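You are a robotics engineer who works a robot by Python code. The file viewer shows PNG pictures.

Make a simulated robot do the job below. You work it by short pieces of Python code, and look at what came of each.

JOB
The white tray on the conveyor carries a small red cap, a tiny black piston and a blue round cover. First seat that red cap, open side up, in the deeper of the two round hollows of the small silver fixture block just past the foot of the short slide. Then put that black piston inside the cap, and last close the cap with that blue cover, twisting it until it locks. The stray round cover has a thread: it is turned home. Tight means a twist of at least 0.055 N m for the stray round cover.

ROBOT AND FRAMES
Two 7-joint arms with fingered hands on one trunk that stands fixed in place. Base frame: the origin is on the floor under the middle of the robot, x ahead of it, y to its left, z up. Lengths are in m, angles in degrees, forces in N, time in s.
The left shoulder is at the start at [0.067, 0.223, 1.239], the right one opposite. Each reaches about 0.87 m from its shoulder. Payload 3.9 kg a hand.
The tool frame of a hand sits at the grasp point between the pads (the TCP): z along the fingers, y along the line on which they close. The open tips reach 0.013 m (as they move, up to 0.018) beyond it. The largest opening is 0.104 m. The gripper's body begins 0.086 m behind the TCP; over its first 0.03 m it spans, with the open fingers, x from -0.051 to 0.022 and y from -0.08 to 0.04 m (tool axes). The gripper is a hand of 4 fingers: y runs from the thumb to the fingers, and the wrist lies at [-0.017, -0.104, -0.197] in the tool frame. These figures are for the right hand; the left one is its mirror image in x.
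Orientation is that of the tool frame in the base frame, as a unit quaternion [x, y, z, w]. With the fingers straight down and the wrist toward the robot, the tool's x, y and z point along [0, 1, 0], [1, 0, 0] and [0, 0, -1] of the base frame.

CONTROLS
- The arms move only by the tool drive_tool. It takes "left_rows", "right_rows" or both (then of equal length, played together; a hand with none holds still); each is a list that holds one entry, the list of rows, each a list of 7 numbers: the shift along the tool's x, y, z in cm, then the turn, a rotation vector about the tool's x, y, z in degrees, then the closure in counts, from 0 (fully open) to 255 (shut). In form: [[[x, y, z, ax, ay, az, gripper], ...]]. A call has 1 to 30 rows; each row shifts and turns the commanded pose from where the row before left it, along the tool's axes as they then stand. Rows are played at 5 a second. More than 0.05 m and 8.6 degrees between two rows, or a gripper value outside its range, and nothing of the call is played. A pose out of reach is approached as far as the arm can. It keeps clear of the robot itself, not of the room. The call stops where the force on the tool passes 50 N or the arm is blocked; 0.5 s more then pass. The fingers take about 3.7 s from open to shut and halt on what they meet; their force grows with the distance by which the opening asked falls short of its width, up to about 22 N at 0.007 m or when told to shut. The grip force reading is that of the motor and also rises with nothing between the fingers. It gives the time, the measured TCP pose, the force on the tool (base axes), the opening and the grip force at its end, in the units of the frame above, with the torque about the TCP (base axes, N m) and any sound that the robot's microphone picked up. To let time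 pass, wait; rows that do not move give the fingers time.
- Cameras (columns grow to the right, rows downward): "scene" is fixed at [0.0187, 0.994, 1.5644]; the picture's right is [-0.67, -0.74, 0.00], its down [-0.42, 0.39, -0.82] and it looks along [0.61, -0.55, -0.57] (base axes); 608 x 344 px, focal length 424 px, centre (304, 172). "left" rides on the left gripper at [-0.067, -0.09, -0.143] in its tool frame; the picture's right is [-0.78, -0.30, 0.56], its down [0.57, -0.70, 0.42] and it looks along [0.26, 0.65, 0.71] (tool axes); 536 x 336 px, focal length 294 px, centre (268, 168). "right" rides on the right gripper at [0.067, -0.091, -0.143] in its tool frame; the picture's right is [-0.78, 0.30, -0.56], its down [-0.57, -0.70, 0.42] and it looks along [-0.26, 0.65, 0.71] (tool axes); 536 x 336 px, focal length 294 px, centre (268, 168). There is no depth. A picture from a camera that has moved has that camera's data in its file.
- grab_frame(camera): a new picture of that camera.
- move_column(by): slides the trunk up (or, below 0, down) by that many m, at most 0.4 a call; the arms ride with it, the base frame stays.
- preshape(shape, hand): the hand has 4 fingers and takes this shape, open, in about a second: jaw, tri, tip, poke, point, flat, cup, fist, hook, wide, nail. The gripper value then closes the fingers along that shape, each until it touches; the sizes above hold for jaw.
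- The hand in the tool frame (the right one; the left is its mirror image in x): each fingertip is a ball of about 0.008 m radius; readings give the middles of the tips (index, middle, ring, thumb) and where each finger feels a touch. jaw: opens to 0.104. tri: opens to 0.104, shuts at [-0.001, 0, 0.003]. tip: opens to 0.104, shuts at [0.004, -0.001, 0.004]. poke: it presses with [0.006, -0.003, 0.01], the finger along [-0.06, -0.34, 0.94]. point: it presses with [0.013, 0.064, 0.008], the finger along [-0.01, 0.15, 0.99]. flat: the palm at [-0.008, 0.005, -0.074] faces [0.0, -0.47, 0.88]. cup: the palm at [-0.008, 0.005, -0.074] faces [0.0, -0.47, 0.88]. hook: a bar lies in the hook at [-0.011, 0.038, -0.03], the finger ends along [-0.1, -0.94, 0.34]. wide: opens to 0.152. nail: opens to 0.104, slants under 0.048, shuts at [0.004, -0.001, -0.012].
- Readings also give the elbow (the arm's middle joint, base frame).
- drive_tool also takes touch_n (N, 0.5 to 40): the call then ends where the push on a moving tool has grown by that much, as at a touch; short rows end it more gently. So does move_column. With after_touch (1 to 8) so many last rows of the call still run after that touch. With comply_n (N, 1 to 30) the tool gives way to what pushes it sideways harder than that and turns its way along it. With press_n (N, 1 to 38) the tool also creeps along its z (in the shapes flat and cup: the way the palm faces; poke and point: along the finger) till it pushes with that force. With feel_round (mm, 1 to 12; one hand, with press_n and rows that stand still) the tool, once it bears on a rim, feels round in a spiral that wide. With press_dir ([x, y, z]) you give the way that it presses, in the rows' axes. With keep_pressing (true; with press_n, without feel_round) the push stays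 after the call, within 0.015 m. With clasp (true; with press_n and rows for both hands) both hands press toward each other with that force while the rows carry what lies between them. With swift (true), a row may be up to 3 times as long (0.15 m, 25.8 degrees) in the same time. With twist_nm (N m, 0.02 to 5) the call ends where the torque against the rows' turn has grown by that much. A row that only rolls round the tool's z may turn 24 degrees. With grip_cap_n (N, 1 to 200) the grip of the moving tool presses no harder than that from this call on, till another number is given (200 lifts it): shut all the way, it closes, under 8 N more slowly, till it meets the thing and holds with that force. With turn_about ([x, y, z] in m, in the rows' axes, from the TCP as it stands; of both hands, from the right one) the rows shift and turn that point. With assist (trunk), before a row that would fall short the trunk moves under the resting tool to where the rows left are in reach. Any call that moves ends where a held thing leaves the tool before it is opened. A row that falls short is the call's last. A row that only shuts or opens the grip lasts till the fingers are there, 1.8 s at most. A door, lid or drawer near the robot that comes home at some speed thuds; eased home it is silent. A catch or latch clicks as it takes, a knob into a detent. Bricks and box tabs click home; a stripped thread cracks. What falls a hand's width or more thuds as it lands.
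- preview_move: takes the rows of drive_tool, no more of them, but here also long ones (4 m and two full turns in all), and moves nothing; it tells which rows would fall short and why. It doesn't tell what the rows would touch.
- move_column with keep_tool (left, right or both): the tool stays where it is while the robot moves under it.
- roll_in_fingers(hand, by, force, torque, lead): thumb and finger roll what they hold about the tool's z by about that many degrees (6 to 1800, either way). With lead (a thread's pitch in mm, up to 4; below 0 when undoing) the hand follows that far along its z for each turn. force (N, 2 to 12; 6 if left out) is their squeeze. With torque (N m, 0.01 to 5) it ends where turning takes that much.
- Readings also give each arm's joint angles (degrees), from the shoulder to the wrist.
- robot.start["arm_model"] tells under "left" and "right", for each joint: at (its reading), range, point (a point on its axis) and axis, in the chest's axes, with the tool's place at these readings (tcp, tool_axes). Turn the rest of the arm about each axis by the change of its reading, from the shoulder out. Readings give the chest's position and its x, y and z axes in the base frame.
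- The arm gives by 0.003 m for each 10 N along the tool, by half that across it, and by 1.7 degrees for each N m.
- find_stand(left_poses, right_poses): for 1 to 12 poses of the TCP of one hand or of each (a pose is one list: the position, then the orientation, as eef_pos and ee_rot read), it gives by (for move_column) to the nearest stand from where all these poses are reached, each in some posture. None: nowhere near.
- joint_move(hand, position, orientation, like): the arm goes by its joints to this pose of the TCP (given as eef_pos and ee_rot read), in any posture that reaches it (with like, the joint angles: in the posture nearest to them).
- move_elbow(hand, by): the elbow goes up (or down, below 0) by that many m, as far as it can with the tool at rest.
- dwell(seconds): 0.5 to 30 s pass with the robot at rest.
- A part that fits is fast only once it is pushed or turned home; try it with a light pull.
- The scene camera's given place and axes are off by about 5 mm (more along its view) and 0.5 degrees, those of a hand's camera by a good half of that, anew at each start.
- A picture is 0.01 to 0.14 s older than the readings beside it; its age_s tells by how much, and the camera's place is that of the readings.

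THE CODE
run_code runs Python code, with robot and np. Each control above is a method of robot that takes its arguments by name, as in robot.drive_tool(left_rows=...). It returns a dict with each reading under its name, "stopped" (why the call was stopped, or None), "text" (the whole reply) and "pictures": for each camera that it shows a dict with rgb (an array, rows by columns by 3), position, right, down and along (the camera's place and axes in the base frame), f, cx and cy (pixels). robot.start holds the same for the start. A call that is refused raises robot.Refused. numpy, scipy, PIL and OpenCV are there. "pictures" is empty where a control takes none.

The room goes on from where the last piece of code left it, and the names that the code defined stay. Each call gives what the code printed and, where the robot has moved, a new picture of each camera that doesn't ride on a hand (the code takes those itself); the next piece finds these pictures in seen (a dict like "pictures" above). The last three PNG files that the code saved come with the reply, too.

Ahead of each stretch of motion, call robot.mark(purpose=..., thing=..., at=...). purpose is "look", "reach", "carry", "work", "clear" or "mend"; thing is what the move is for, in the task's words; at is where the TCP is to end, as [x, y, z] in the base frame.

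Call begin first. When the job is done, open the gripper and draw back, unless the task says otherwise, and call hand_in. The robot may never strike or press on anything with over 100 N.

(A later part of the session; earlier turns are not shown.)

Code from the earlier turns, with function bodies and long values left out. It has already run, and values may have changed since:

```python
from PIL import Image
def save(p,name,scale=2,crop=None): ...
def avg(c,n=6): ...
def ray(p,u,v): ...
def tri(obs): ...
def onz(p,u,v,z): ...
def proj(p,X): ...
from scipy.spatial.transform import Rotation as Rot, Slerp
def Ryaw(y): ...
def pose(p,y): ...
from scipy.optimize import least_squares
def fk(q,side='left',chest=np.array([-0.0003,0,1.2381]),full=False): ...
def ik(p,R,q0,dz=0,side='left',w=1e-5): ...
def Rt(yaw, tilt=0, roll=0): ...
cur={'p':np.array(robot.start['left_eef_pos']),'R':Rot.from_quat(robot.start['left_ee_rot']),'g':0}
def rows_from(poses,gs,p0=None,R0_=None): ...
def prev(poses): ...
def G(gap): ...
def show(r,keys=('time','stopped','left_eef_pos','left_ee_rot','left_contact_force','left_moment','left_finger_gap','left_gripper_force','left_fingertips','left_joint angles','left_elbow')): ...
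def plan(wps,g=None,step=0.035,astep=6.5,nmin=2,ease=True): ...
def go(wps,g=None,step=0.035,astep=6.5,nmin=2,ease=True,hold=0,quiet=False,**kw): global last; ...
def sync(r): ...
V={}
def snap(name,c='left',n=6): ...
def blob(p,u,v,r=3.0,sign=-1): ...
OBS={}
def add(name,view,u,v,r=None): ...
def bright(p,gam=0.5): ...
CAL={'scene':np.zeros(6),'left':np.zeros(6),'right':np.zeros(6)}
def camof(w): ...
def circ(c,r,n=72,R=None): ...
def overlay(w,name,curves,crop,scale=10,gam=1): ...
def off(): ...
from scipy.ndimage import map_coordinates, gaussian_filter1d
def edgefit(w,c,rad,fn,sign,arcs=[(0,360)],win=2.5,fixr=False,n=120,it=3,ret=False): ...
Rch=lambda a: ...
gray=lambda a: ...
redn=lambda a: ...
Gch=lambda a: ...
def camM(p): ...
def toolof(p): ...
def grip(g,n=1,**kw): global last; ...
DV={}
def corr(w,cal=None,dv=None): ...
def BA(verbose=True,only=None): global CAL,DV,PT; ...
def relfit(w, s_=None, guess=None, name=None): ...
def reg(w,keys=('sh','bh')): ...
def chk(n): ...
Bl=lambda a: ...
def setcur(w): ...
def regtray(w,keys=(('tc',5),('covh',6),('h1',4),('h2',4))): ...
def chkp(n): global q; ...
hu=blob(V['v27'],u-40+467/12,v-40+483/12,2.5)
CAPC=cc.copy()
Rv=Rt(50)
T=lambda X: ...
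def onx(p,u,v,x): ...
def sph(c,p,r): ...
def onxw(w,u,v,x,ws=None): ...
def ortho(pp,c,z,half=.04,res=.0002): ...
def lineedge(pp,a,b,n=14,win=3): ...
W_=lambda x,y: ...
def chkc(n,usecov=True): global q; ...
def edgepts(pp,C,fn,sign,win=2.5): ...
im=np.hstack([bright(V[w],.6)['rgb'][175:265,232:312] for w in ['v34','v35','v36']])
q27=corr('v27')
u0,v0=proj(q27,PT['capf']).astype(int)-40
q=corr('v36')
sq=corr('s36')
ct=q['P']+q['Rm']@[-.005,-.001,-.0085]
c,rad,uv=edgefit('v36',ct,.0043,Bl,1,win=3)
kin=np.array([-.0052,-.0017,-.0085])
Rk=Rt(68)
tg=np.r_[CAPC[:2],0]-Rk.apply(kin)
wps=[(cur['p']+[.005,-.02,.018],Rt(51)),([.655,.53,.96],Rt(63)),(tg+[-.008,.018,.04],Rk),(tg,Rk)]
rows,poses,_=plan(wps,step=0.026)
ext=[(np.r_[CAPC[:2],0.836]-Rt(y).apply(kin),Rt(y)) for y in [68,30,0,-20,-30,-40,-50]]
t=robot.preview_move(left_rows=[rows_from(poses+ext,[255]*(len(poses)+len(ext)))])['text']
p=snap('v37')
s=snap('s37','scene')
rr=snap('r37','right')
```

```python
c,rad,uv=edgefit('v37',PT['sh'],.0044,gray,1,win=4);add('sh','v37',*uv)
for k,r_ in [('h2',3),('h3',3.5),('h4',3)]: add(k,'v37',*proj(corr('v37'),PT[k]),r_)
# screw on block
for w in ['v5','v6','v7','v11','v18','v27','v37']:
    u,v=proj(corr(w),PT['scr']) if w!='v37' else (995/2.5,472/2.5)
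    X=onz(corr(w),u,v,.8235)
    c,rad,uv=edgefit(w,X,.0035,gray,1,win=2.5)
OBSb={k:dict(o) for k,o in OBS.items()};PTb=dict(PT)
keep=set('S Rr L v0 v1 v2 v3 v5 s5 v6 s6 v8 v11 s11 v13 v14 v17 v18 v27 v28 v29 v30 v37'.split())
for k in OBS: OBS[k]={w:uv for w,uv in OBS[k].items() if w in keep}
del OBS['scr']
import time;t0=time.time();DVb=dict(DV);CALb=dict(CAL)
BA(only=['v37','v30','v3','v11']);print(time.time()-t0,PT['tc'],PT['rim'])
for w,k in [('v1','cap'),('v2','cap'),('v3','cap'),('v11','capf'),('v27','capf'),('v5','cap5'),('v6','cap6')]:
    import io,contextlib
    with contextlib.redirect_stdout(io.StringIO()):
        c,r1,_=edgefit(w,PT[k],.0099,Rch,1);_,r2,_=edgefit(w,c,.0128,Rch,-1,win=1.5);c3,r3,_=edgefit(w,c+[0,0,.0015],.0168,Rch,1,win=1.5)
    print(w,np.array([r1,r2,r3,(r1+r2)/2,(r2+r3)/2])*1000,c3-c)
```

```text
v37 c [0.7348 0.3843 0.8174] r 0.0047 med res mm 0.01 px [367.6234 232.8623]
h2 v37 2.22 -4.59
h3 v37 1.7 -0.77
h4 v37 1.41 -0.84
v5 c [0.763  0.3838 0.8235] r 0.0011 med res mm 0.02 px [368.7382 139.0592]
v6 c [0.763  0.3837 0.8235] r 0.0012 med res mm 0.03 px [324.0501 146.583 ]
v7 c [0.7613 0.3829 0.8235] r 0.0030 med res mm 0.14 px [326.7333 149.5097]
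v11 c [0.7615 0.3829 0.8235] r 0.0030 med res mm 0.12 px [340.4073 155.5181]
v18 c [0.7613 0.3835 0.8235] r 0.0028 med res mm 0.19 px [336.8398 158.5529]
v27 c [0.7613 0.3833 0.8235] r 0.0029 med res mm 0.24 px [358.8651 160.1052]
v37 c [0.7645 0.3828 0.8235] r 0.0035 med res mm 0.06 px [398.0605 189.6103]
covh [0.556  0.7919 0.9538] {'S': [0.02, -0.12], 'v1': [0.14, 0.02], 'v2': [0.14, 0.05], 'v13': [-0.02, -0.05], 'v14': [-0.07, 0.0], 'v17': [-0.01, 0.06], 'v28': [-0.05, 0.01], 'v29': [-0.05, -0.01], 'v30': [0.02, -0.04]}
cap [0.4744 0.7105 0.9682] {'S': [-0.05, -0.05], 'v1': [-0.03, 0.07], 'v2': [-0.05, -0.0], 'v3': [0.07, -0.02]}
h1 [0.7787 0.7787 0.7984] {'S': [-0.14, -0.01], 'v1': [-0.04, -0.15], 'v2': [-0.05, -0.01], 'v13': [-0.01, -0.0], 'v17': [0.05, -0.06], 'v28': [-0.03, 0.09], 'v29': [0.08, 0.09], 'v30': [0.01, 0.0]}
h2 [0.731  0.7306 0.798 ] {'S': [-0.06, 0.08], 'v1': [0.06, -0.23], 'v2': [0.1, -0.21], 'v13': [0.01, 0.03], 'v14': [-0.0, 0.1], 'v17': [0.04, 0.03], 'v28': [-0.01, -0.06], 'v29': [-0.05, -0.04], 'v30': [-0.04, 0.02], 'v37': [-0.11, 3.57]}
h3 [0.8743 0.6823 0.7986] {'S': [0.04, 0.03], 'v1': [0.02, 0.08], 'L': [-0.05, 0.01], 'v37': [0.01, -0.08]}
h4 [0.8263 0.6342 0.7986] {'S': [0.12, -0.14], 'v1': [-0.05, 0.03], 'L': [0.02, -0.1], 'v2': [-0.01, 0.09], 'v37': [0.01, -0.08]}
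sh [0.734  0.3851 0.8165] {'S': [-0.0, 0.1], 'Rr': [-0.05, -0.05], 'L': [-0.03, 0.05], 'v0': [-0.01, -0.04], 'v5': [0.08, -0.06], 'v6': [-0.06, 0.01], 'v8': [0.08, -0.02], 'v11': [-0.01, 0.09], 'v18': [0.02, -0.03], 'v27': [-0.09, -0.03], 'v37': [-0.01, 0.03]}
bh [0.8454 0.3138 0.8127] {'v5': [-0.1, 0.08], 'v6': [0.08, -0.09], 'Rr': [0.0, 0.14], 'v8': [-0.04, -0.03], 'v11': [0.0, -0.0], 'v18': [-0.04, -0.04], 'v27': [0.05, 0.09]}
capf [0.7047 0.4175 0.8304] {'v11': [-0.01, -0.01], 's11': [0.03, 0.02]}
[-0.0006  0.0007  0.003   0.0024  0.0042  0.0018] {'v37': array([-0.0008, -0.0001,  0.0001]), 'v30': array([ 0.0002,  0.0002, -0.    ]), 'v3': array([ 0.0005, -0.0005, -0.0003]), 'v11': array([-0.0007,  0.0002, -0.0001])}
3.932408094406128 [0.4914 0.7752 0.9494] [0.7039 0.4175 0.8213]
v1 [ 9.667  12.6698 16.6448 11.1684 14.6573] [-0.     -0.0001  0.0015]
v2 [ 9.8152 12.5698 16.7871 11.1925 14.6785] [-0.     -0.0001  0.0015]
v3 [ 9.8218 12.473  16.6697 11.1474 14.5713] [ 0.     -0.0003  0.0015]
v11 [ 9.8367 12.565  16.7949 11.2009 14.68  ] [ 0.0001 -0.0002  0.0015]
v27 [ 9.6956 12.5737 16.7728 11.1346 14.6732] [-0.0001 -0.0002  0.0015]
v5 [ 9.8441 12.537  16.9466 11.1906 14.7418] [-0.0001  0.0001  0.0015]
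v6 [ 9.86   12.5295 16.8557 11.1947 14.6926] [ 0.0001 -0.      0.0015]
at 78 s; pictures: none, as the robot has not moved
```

```python
del OBS['h2']['v37'];BA(verbose=False,only=['v37'])
def quiet(f,*a,**k):
    with contextlib.redirect_stdout(io.StringIO()): return f(*a,**k)
for k in ['h1','h2']:
    for w in ['v32','v33','v34','v35','v36']: OBS[k][w]=OBSb[k][w]
for w in ['v32','v33','v34','v35','v36']: quiet(reg,w,['h1','h2'])
CAPC,_,_=edgefit('v27',PT['capf']+[-.001,0,0],.0098,Rch,1,win=3)
ROD=tri([(corr('v27'),*hu),(corr('s27'),274+475/26,184+470/26)])[0];print('cap',CAPC,'rod',ROD,ROD-CAPC)
chrom=lambda a:(a[...,2]-a[...,0])
def silh(pp,c,Rm_,R_,t,ang):
    # silhouette of a short cylinder: support function of both circles
    uv=np.vstack([proj(pp,circ(c,R_,120,Rm_)),proj(pp,circ(c-Rm_.apply([0,0,t]),R_,120,Rm_))]);return uv
def covfit(w,guess,free='pose',R_=.0198,t=.003,excl=((-135,-92),(55,150)),zs=None,draw=None,fn=chrom):
    pp=corr(w);C=circ(guess-[0,0,.0015],.0203,121)[:-1];pts=edgepts(pp,C,fn,-1,3.5);c0=proj(pp,guess)
    an=np.degrees(np.arctan2(*(pts-c0).T[::-1]));m=np.ones(len(an),bool)
    for a,b in excl: m&=~((an>a)&(an<b))
    pts=pts[m];th=np.linspace(0,2*np.pi,240);N=np.c_[np.cos(th),np.sin(th)]
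    def un(x):
        if free=='pose': return guess+x[:3],Rot.from_rotvec([x[3]*50,x[4]*50,0]),R_,t
        return guess+[x[0],x[1],0],Rot.identity(),R_+x[2],t+x[3]
    def f(x):
        c,Rm_,r_,t_=un(x);h=(silh(pp,c,Rm_,r_,t_,0)@N.T).max(0)
        return np.r_[(pts@N.T-h).max(1)/.2,x[2]/zs if zs else 0,x[4]*(0 if free=='pose' else 1e3)]
    s=least_squares(f,np.zeros(5),x_scale=1e-3,diff_step=None,loss='soft_l1');c,Rm_,r_,t_=un(s.x)
    print(w,'c',c,'tool',pp['Rm'].T@(c-pp['P']),'tilt base',Rm_.as_rotvec(degrees=True),'normal in tool',np.degrees(pp['Rm'].T@Rm_.apply([0,0,-1]))[:2],'R,t',round(r_,5),round(t_,5),'res',np.median(np.abs(s.fun))*.2)
    if draw:
        u,v=c0.astype(int);overlay(w,draw,[circ(c,r_,60,Rm_),circ(c-Rm_.apply([0,0,t_]),r_,60,Rm_),circ(c,.0045,24,Rm_),circ(CAPC+[0,0,.0015],.0168),circ(CAPC,.0126),circ(ROD,.0038,20)],(u-40,v-42,u+70,v+58),10,gam=.6)
    return c,Rm_
for w in ['v29','v30']: covfit(w,PT['covh'],'shape',excl=((55,150),))
for w in ['v32','v33','v34']: covfit(w,PT['covh']+Rv.apply([0,-.002,0]),'shape')
covfit('v35',PT['covh']+Rv.apply([0,-.0035,0]),'shape')
for w in ['v35','v36','v37']:
    pp=corr(w);covfit(w,pp['P']+pp['Rm']@kin,draw='a.png')
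```

```text
[-0.0007  0.0007  0.0036  0.0023  0.0044  0.0022] {'v37': array([-0.0004, -0.0001, -0.    ])}
v27 c [0.7037 0.4175 0.8298] r 0.0097 med res mm 0.07 px [324.7585 237.3125]
cap [0.7037 0.4175 0.8298] rod [0.7041 0.417  0.8338] [ 0.0005 -0.0004  0.004 ]
v29 c [0.5561 0.7914 0.9536] tool [-0.0049 -0.0019  0.0129] tilt base [0. 0. 0.] normal in tool [-0.1437  0.0399] R,t 0.01955 0.00082 res 0.11614677701223286
v30 c [0.5564 0.7917 0.9536] tool [-0.0047  0.0004  0.0087] tilt base [0. 0. 0.] normal in tool [-0.1919  0.1441] R,t 0.01928 0.00196 res 0.10932643404519826
v32 c [0.5549 0.7902 0.9536] tool [-0.0042 -0.0016  0.0179] tilt base [0. 0. 0.] normal in tool [-0.1995  0.0906] R,t 0.01965 0.0 res 0.05602782063893841
v33 c [0.5549 0.7895 0.9536] tool [-0.0047 -0.0004 -0.002 ] tilt base [0. 0. 0.] normal in tool [-0.2255  0.0459] R,t 0.01971 0.00011 res 0.1294677988673527
v34 c [0.5549 0.7896 0.9536] tool [-0.0059 -0.0003 -0.0088] tilt base [0. 0. 0.] normal in tool [-0.1875  0.0485] R,t 0.01969 0.00013 res 0.1275619046364227
v35 c [0.5537 0.7885 0.9536] tool [-0.0054 -0.001  -0.0077] tilt base [0. 0. 0.] normal in tool [-0.2124  0.0475] R,t 0.01974 0.0 res 0.08776118993958448
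v35 c [0.5539 0.7904 0.9527] tool [-0.0043  0.0006 -0.0068] tilt base [-3.7394  0.7156  0.    ] normal in tool [-2.0652 -3.2747] R,t 0.0198 0.003 res 0.09321090233800078
v36 c [0.5539 0.7943 0.9664] tool [-0.0029  0.0037 -0.002 ] tilt base [1.4089 2.1767 0.    ] normal in tool [ 2.4205 -0.2467] R,t 0.0198 0.003 res 0.18023557502806398
v37 c [0.7064 0.42   0.8534] tool [-0.0045  0.0006 -0.006 ] tilt base [-0.9753  0.379   0.    ] normal in tool [ 0.0695 -1.2067] R,t 0.0198 0.003 res 0.22490870707165378
at 78 s; pictures: a.png
```

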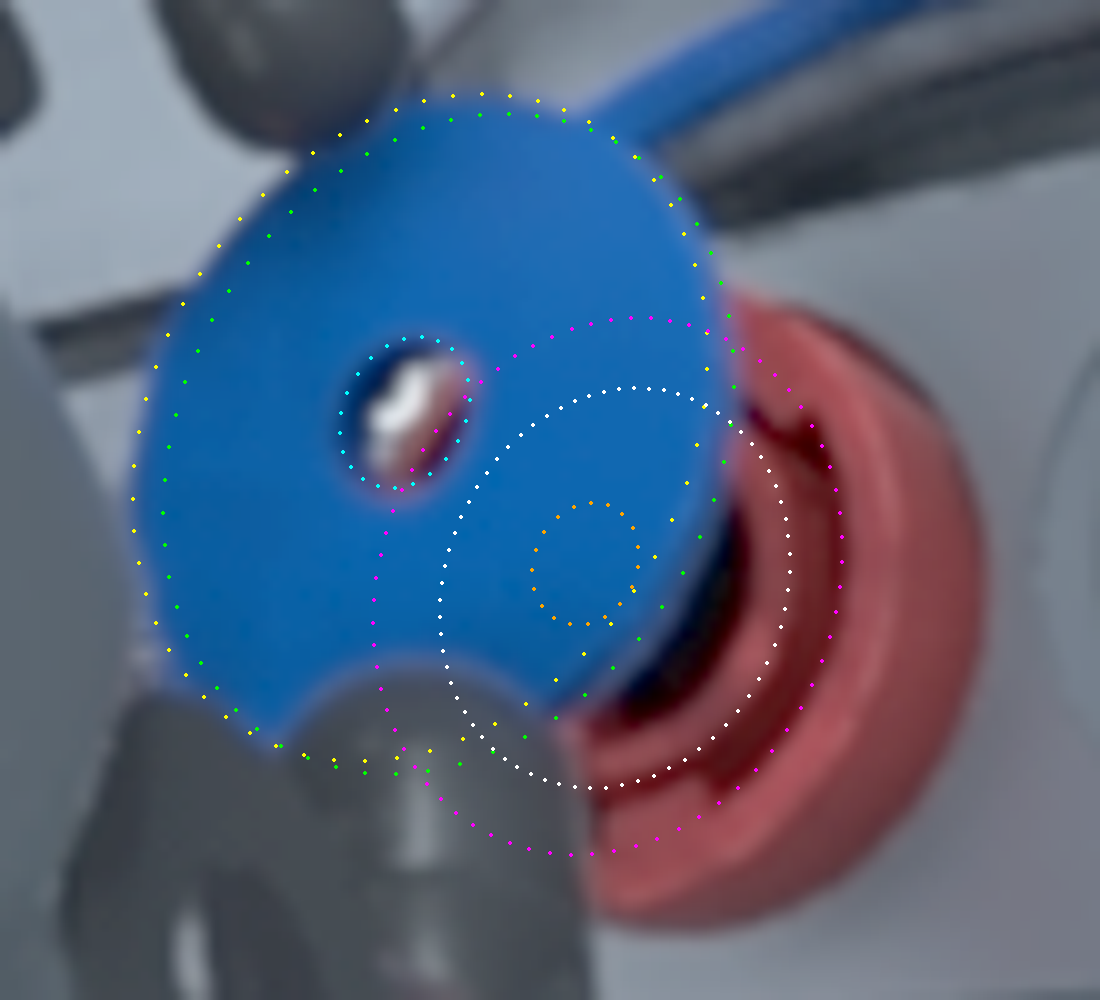

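```python
chrom2=lambda a:np.clip(a[...,2]-a[...,0],25,None)
kin=np.array([-.0054,-.001,-.0077])
for w in ['v32','v33','v34']: covfit(w,PT['covh']+Rv.apply([0,-.002,0]),'shape',fn=chrom2,t=.0005)
for zs in [None,.0002]:
  for w in ['v33','v34','v35','v36','v37']:
    pp=corr(w);g=pp['P']+pp['Rm']@kin if w>'v34' else PT['covh']+Rv.apply([0,-.002,0])
    covfit(w,g,R_=.01965,t=0,fn=chrom2,zs=zs,draw='a.png',excl=((-135,-92),(55,150),(-62,-45)))
q=corr('v37')
edgefit('v37',CAPC+[0,0,.0015],.0168,Rch,1,win=2,arcs=[(-75,-15)],fixr=True)
edgefit('v37',CAPC,.01255,Rch,-1,win=2,arcs=[(-110,-10)],fixr=True)
print(q['P'],cur['p'])
```

```text
v32 c [0.5549 0.7902 0.9536] tool [-0.0043 -0.0016  0.0179] tilt base [0. 0. 0.] normal in tool [-0.1995  0.0906] R,t 0.01965 -0.0 res 0.05602806181421727
v33 c [0.5549 0.7894 0.9536] tool [-0.0047 -0.0004 -0.002 ] tilt base [0. 0. 0.] normal in tool [-0.2255  0.0459] R,t 0.01972 -4e-05 res 0.13073479044481928
v34 c [0.5549 0.7895 0.9536] tool [-0.0059 -0.0003 -0.0088] tilt base [0. 0. 0.] normal in tool [-0.1875  0.0485] R,t 0.0197 0.0001 res 0.12027379181118114
v33 c [0.555  0.7894 0.9536] tool [-0.0048 -0.0003 -0.002 ] tilt base [0.3175 1.0236 0.    ] normal in tool [ 0.7628 -0.3688] R,t 0.01965 0 res 0.05726203647100192
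v34 c [0.555  0.7896 0.9536] tool [-0.006  -0.0003 -0.0088] tilt base [0.3386 0.6165 0.    ] normal in tool [ 0.5025 -0.0878] R,t 0.01965 0 res 0.08762763628605796
v35 c [0.5536 0.7877 0.9547] tool [-0.0058 -0.0017 -0.0088] tilt base [-0.3632  0.2545  0.    ] normal in tool [-0.2508 -0.3943] R,t 0.01965 0 res 0.07997402142007104
v36 c [0.5534 0.7912 0.9689] tool [-0.0045  0.0011 -0.0045] tilt base [4.1279 1.1815 0.    ] normal in tool [3.4032 2.4738] R,t 0.01965 0 res 0.1460025580119435
v37 c [0.7068 0.4174 0.8554] tool [-0.0058 -0.0016 -0.008 ] tilt base [1.6517 0.4243 0.    ] normal in tool [1.1115 1.2051] R,t 0.01965 0 res 0.1933471967718674
v33 c [0.555  0.7895 0.9536] tool [-0.0048 -0.0003 -0.002 ] tilt base [0.322  1.0237 0.    ] normal in tool [ 0.7658 -0.3653] R,t 0.01965 0 res 0.057496724142637845
v34 c [0.555  0.7895 0.9536] tool [-0.006  -0.0003 -0.0088] tilt base [0.2927 0.614  0.    ] normal in tool [ 0.4712 -0.1214] R,t 0.01965 0 res 0.08708064969387408
v35 c [0.5537 0.7883 0.9538] tool [-0.0055 -0.0011 -0.0079] tilt base [0.2041 0.2663 0.    ] normal in tool [0.1228 0.0328] R,t 0.01965 0 res 0.07849000018822494
v36 c [0.5528 0.789  0.9718] tool [-0.0055 -0.001  -0.0073] tilt base [2.2684 0.8658 0.    ] normal in tool [1.9688 1.2539] R,t 0.01965 0 res 0.19391742941547818
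v37 c [0.7068 0.4177 0.8551] tool [-0.0057 -0.0014 -0.0077] tilt base [1.8482 0.5379 0.    ] normal in tool [1.2913 1.3435] R,t 0.01965 0 res 0.18954069375979543
v37 c [0.7041 0.417  0.8313] r 0.0168 med res mm 0.05 px [289.503  235.5508]
v37 c [0.7043 0.4173 0.8298] r 0.0126 med res mm 0.07 px [290.5979 235.6302]
[0.7021 0.4212 0.8474] [0.6985 0.4202 0.85  ]
at 78 s; pictures: a.png
```

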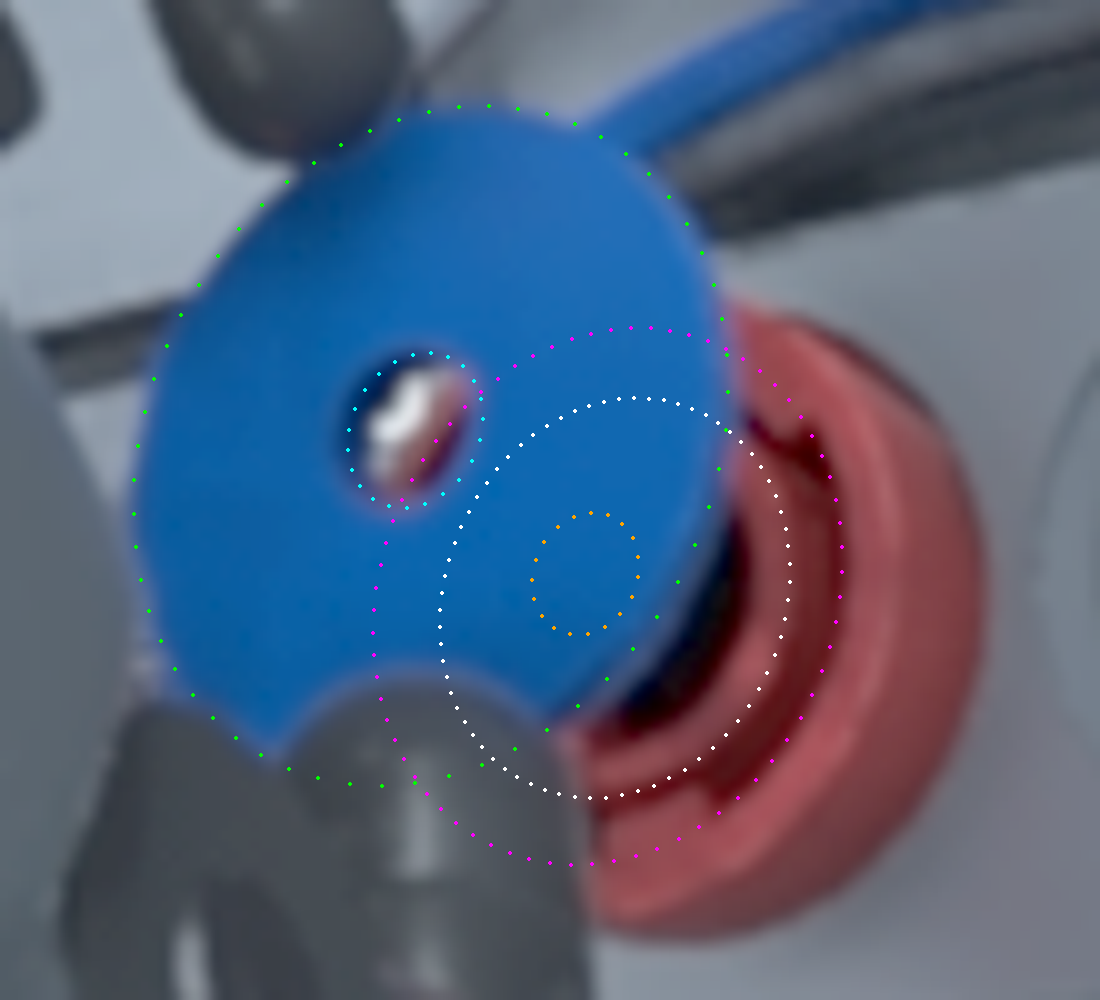

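```python
kin=np.array([-.0053,-.0011,-.0077]);AIM=np.array([.7044,.4170])
def chkk(n,keys=('h3','h4')):
    global q
    w,s_='v%d'%n,'s%d'%n
    p=snap(w);s=snap(s_,'scene')
    c,rad,uv=quiet(edgefit,w,PT['sh'],.0045,gray,1,win=4);add('sh',w,*uv);ks=['sh']
    for k in keys:
        u,v=proj(corr(w),PT[k])
        if 8<v<330 and 8<u<528:
            if k=='bh': c,rad,uv=quiet(edgefit,w,PT[k],.0082,gray,1,win=4);add(k,w,*uv)
            else: quiet(add,k,w,u,v,3.5)
            ks.append(k)
    q=reg(w,ks);c=q['P']+q['Rm']@kin
    print('P',q['P'],'cur',cur['p'],'cover',c,'off',c[:2]-AIM,'toolz',np.degrees(q['Rm'][:2,2]))
    covfit(w,c,R_=.01965,t=0,fn=chrom2,zs=.0002,draw='a.png',excl=((-135,-92),(55,150),(-62,-45)))
    overlay(s_,'b.png',[circ(c,.0197),circ(CAPC+[0,0,.0015],.02)],(270,180,314,216),22,gam=.6)
    return c
r=go([(cur['p']+[-.0013,-.0008,-.0125],Rk)],step=0.004)
c=chkk(38)
```

```text
5 rows
time: 79.4
left_eef_pos: [0.6988, 0.4213, 0.8349]
left_ee_rot: [0.188, 0.982, 0.001, 0.0]
left_contact_force: [0.5, -0.3, -0.2]
left_moment: [-0.02, -0.02, -0.03]
left_finger_gap: 0.0337
left_gripper_force: 4.9
left_shape: nail
left_fingertips: [[-0.0089, 0.0234, -0.0118], [0.0104, -0.0021, -0.0564], [0.0303, -0.0046, -0.062], [-0.0016, -0.0259, -0.0133]]
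left_touch: [[-0.0066, 0.0177, -0.0072], -, -, [-0.0044, -0.0211, -0.0056]]
left_joint angles: [44.7, 38.0, -36.5, 58.9, 17.7, -83.4, 88.5]
left_elbow: [0.2973, 0.3577, 1.0388]
left joints allow a turn about the tool's z of: [110.0, -30.0]
chest position: [0.0009, 0.0002, 1.1788]
reg [ 0.0007 -0.0004 -0.0002 -0.0002 -0.0001 -0.0015] [-0.0066  0.0019 -0.005  -0.0697  0.0978  0.0261]
P [0.6992 0.42   0.8358] cur [0.6972 0.4194 0.8375] cover [0.7037 0.4171 0.8435] off [-0.0007  0.0001] toolz [0.1688 0.0514]
v38 c [0.7041 0.4167 0.8434] tool [-0.0058 -0.0013 -0.0077] tilt base [ 3.2496 -0.7639  0.    ] normal in tool [0.6399 3.1911] R,t 0.01965 0 res 0.21524115071849792
at 79 s; pictures: scene, a.png, b.png
```

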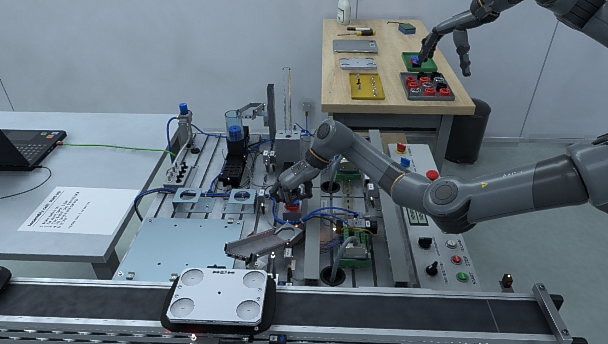

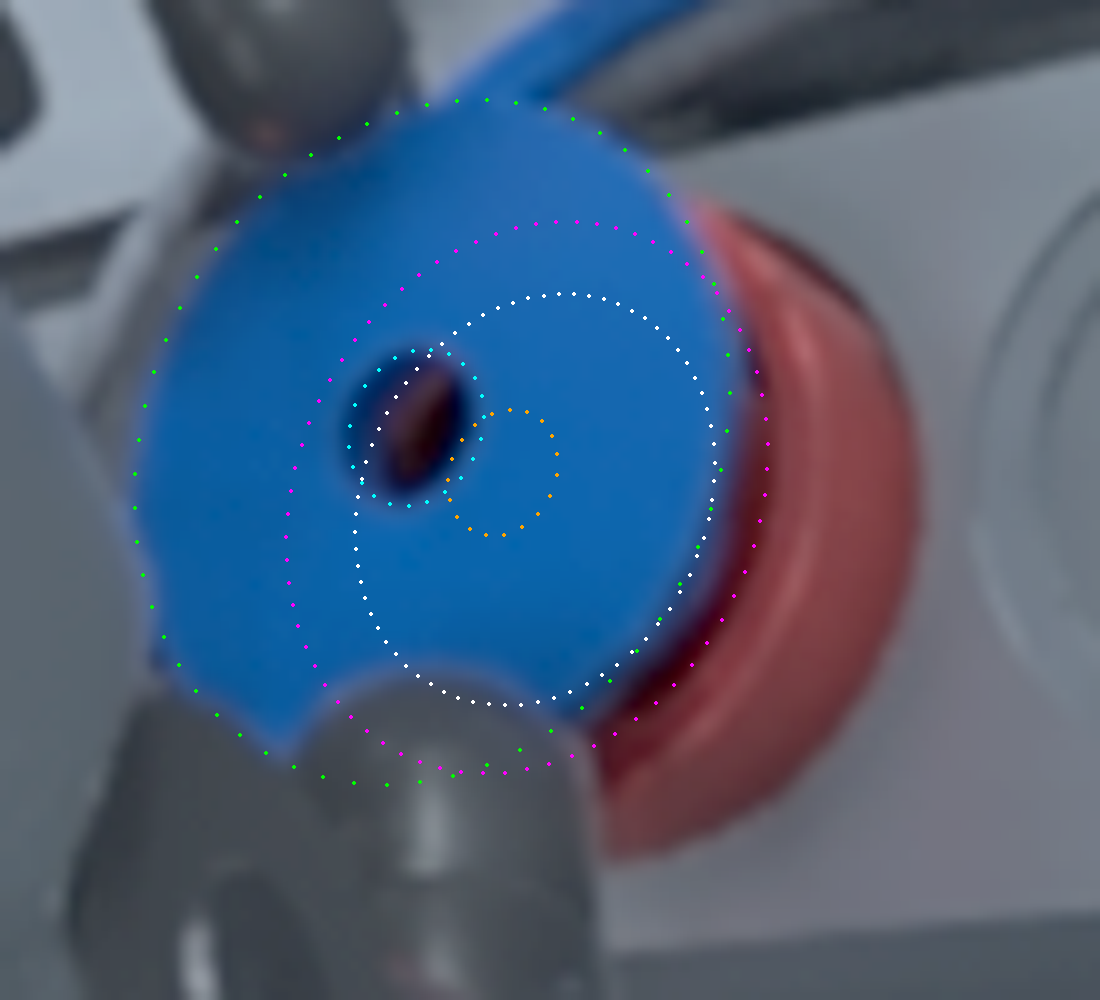

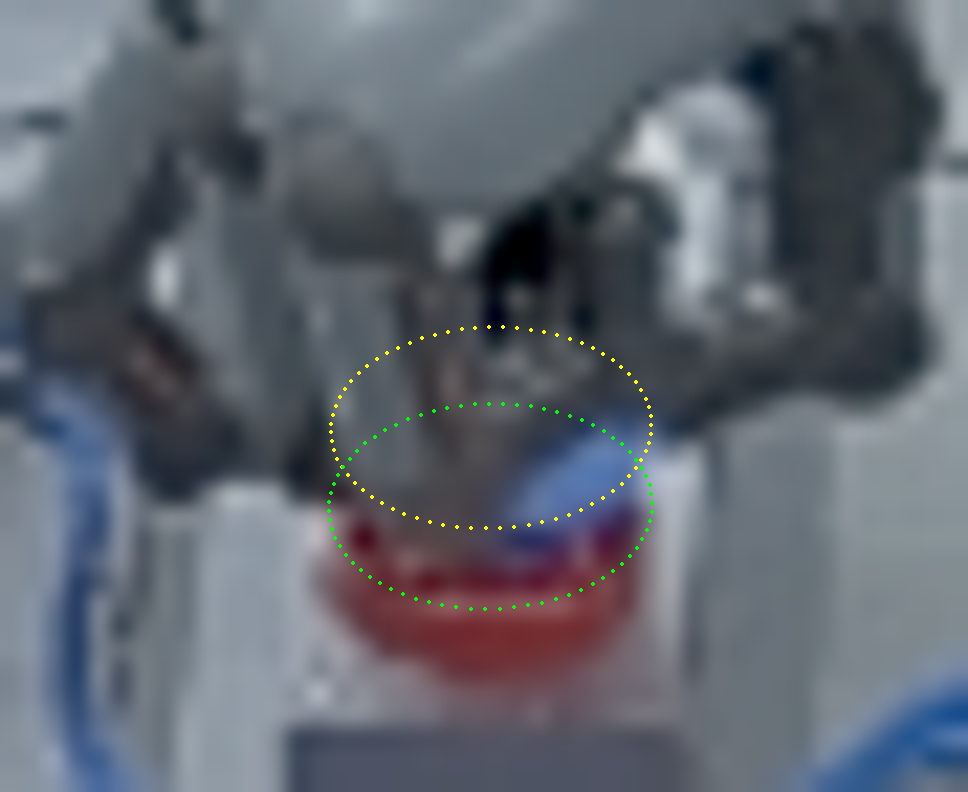

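```python
p0=cur['p']+[.0004,0,0]
r=go([(p0-[0,0,.0015],Rk),(p0-[0,0,.0058],Rk)],step=0.0012,ease=False,touch_n=2)
c=chkk(39)
save(bright(V['v39'],.45),'c.png',30,(255,206,285,236))
```

```text
5 rows
time: 81.2
left_eef_pos: [0.6996, 0.4209, 0.8316]
left_ee_rot: [0.188, 0.982, 0.001, 0.001]
left_contact_force: [-0.2, 0.3, 0.5]
left_moment: [0.0, 0.0, 0.0]
left_finger_gap: 0.0339
left_gripper_force: 5.1
left_shape: nail
left_fingertips: [[-0.0089, 0.0234, -0.0118], [0.0104, -0.0021, -0.0564], [0.0303, -0.0046, -0.062], [-0.0016, -0.0259, -0.0133]]
left_touch: [[-0.0074, 0.0184, -0.0085], -, -, [-0.0048, -0.0212, -0.0051]]
left_joint angles: [44.8, 37.5, -36.8, 57.9, 17.5, -82.6, 88.6]
left_elbow: [0.2956, 0.352, 1.0382]
left joints allow a turn about the tool's z of: [110.0, -30.0]
chest position: [0.0007, 0.0001, 1.1788]
stopped in row 5 (left hand): the force on the tool changed by as much as was asked; the commanded pose now lies on the row's line, as far along as the tool got
reg [ 0.0013  0.0003  0.0008  0.0009 -0.0008 -0.0009] [-0.001  -0.0282 -0.0479 -0.0356  0.0675 -0.0697]
P [0.7002 0.4199 0.8313] cur [0.6996 0.4209 0.8316] cover [0.7047 0.4169 0.8391] off [ 0.0003 -0.0001] toolz [0.2448 0.0399]
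v39 c [0.7046 0.4165 0.8393] tool [-0.0054 -0.0015 -0.008 ] tilt base [ 2.7701 -2.2749  0.    ] normal in tool [-0.8693  3.2887] R,t 0.01965 0 res 0.24555516154816814
at 81 s; pictures: scene, a.png, b.png, c.png
```

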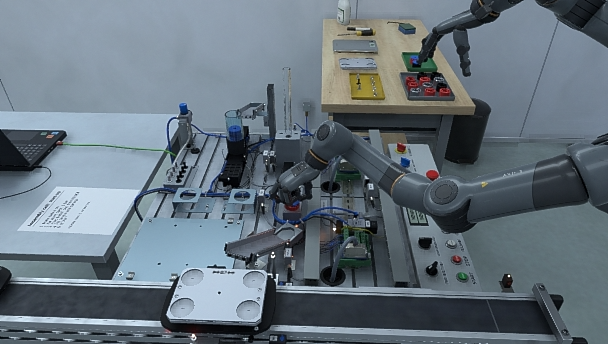

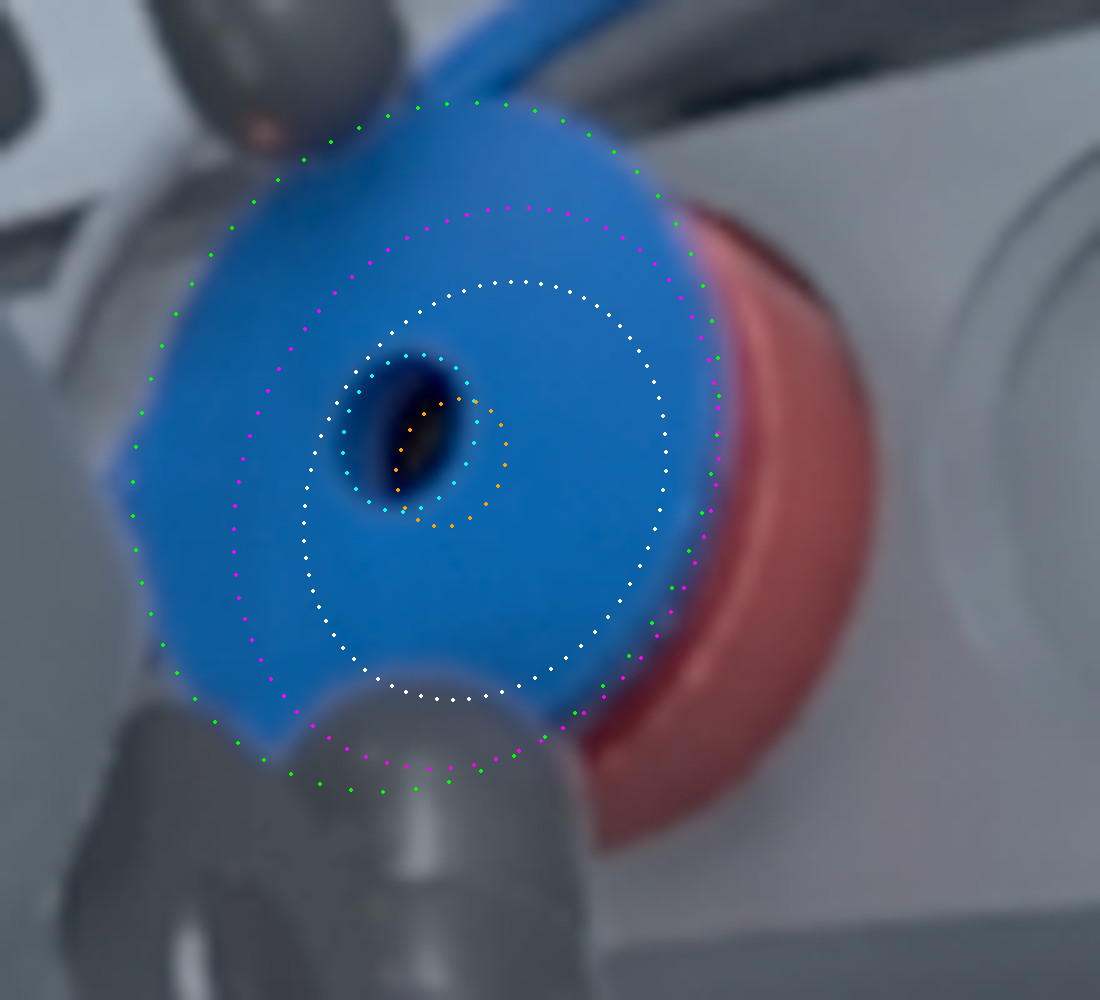

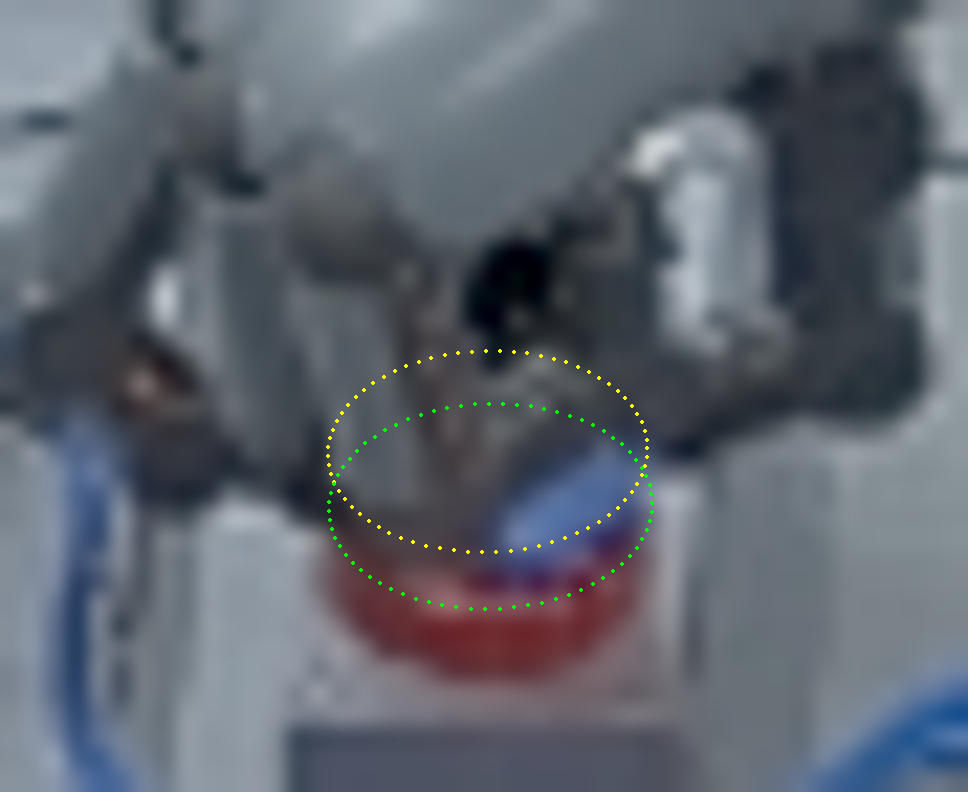

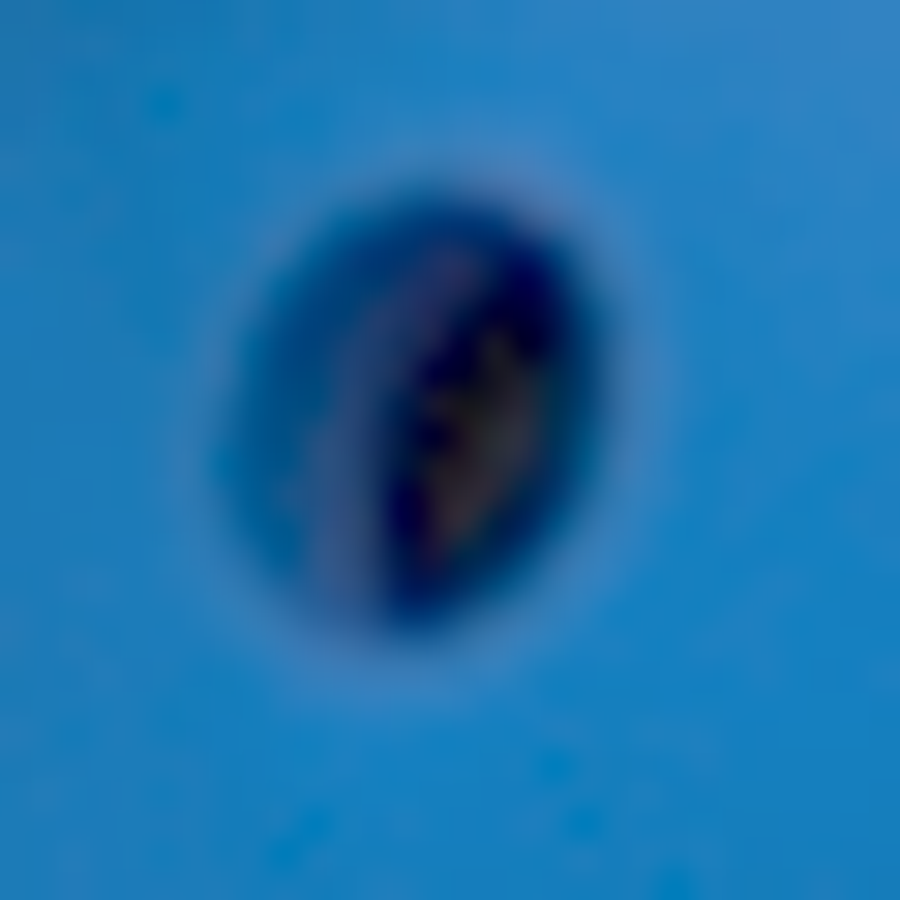

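```python
robot.mark(purpose='work',thing='blue round cover',at=[0.703,0.422,0.829])
r=robot.drive_tool(left_rows=[[[0,0,0,0,0,0,255]]+[[0,0,0,0,0,a,255] for a in [3,6,6,6,6,6,6,3]]],press_n=3,turn_about=[float(v) for v in kin],twist_nm=0.09);last=r;sync(r);show(r)
c=chkk(40,('h3','h4','bh'))
save(bright(V['v40'],.45),'c.png',30,(255,206,285,236))
```

```text
time: 83.6
left_eef_pos: [0.7018, 0.4234, 0.8311]
left_ee_rot: [0.529, 0.849, 0.004, -0.001]
left_contact_force: [0.0, 1.5, 2.6]
left_moment: [0.05, -0.05, 0.06]
left_finger_gap: 0.0337
left_gripper_force: 5.0
left_shape: nail
left_fingertips: [[-0.0089, 0.0234, -0.0118], [0.0104, -0.0021, -0.0564], [0.0303, -0.0046, -0.062], [0.0013, -0.0259, -0.0137]]
left_touch: [[-0.0084, 0.018, -0.0098], -, -, [-0.0022, -0.0212, -0.005]]
left_joint angles: [35.8, 48.7, -34.3, 71.3, 30.8, -59.7, 51.1]
left_elbow: [0.2526, 0.4084, 1.0367]
left joints allow a turn about the tool's z of: [70.0, -70.0]
chest position: [0.0004, 0.0001, 1.1788]
reg [ 0.0009 -0.0005 -0.0001  0.0131 -0.0116 -0.0017] [ 0.193  -0.0666 -3.2237 -4.2166  3.0623  3.5698 -0.2961  0.1054]
P [0.7023 0.4229 0.8308] cur [0.7018 0.4234 0.8311] cover [0.7035 0.4175 0.8384] off [-0.0009  0.0005] toolz [0.876  1.1609]
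v40 c [0.7029 0.4176 0.8385] tool [-0.0049 -0.0015 -0.0078] tilt base [-1.7269 -5.2285  0.    ] normal in tool [-4.4903  2.6569] R,t 0.01965 0 res 0.13433375584779128
at 84 s; pictures: scene, a.png, b.png, c.png
```

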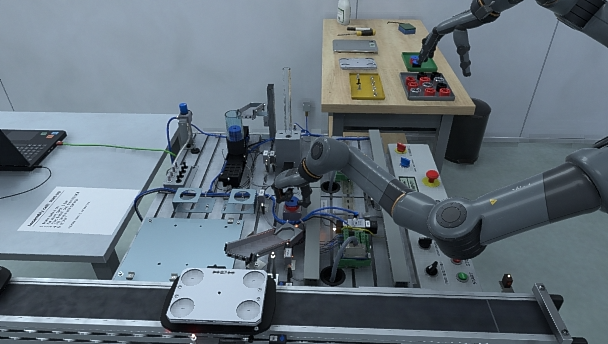

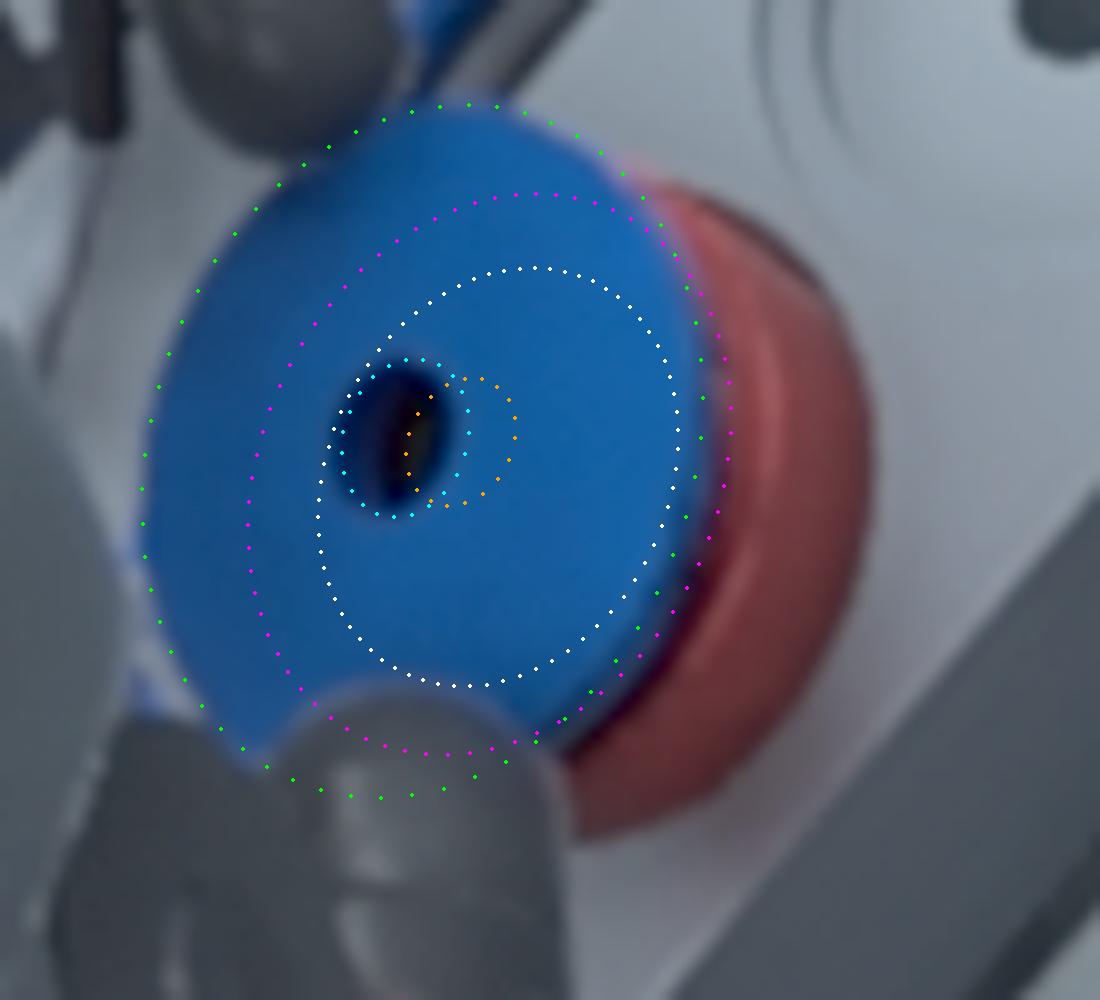

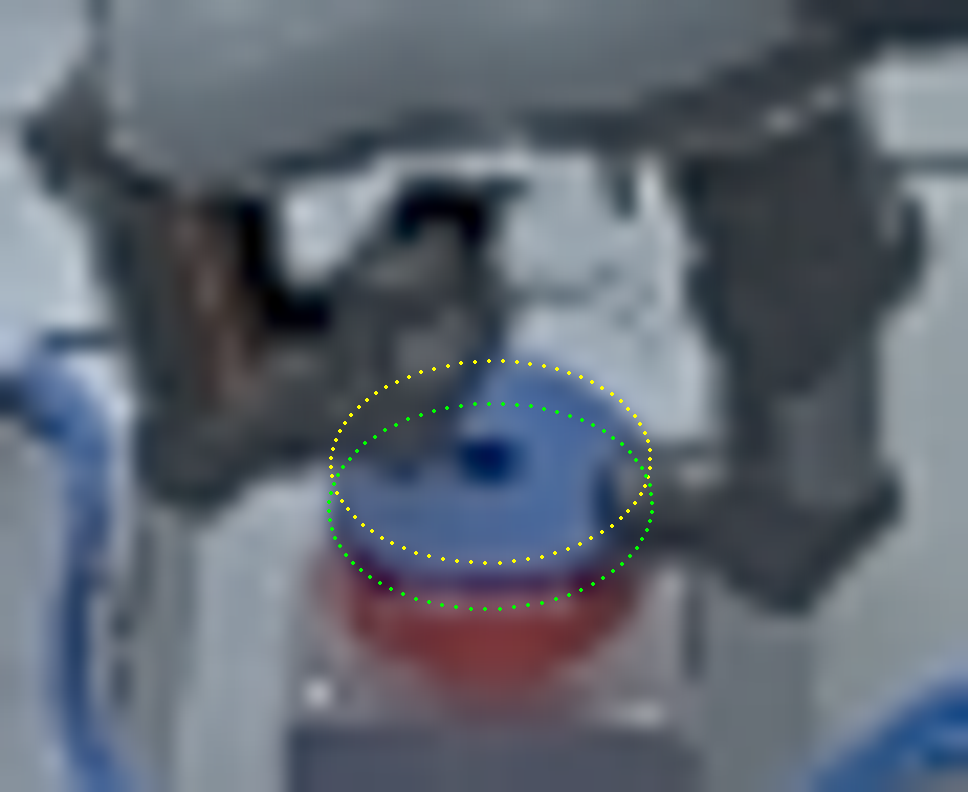

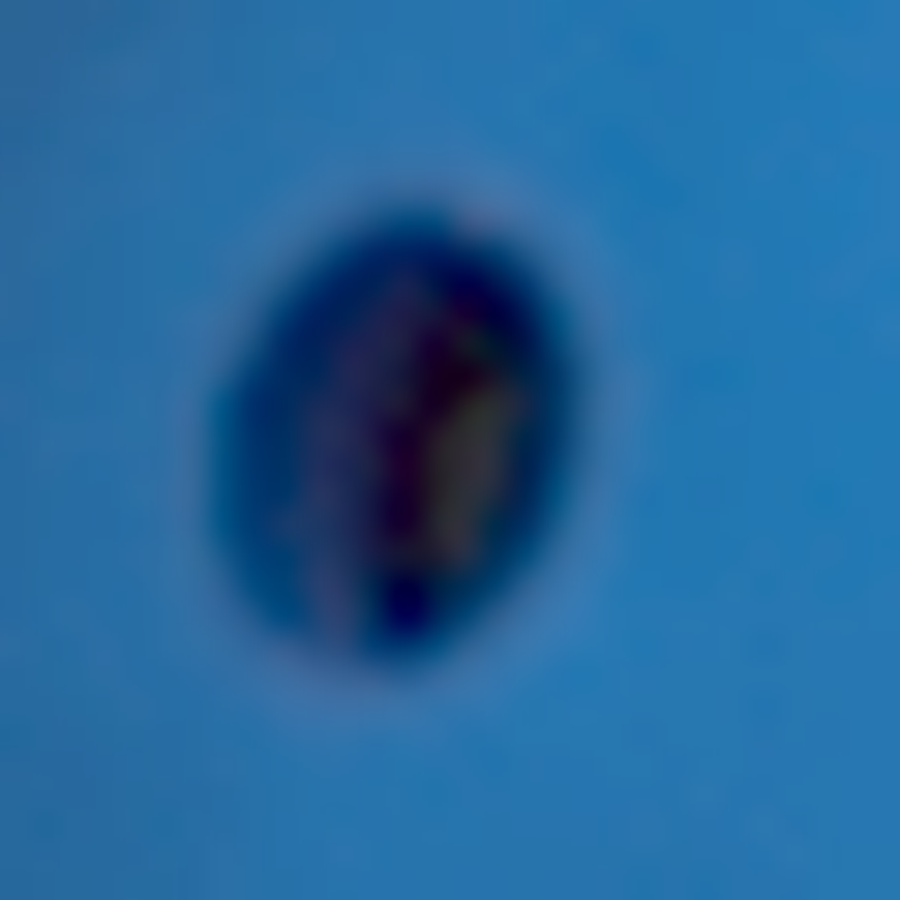

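```python
for k in ['h3','h4']: OBS[k].pop('v40',None)
DV.pop('v40');q=reg('v40',['sh','bh']);c=q['P']+q['Rm']@kin;print(q['P'],c,np.degrees(q['Rm'][:2,2]))
for zs in [.0002,.001]:
    c40,R40=covfit('v40',c,R_=.01965,t=0,fn=chrom2,zs=zs,draw='a.png',excl=((-135,-92),(55,150)))
rr=snap('r40','right')
cs=[circ(c40,.0197,60,R40),circ(c40,.0044,20,R40),circ(CAPC+[0,0,.0015],.02),circ(PT['rim'],.021),PT['sh']]
overlay('s40','b.png',cs,(276,188,308,214),30,gam=.6);overlay('r40','c.png',cs,(5,65,70,110),16,gam=.5)
ch,_,uv=edgefit('v40',c40,.0043,lambda a:a[...,2],1,win=3);uv2=blob(V['s40'],292.1,200.9,2.5)
print(tri([(q,*uv),(corr('s40'),*uv2)]))
```

```text
reg [ 0.0009 -0.0005 -0.     -0.0002 -0.0004  0.0012] [ 0.1019 -0.0267 -0.0819 -0.0225]
[0.7022 0.4228 0.8309] [0.7035 0.4175 0.8386] [0.2372 0.397 ]
v40 c [0.7029 0.4178 0.8385] tool [-0.0048 -0.0015 -0.0076] tilt base [-2.1992 -4.3864  0.    ] normal in tool [-4.1497  2.5879] R,t 0.01965 0 res 0.21294677341995794
v40 c [0.7033 0.4183 0.8377] tool [-0.0045 -0.001  -0.0069] tilt base [-1.7884 -4.5545  0.    ] normal in tool [-3.8551  2.9192] R,t 0.01965 0 res 0.22186921612512833
v40 c [0.7035 0.4192 0.8377] r 0.0043 med res mm 0.09 px [268.1257 220.7122]
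(array([0.7045, 0.4191, 0.8395]), [0.0016, 0.0016])
at 84 s; pictures: a.png, b.png, c.png
```

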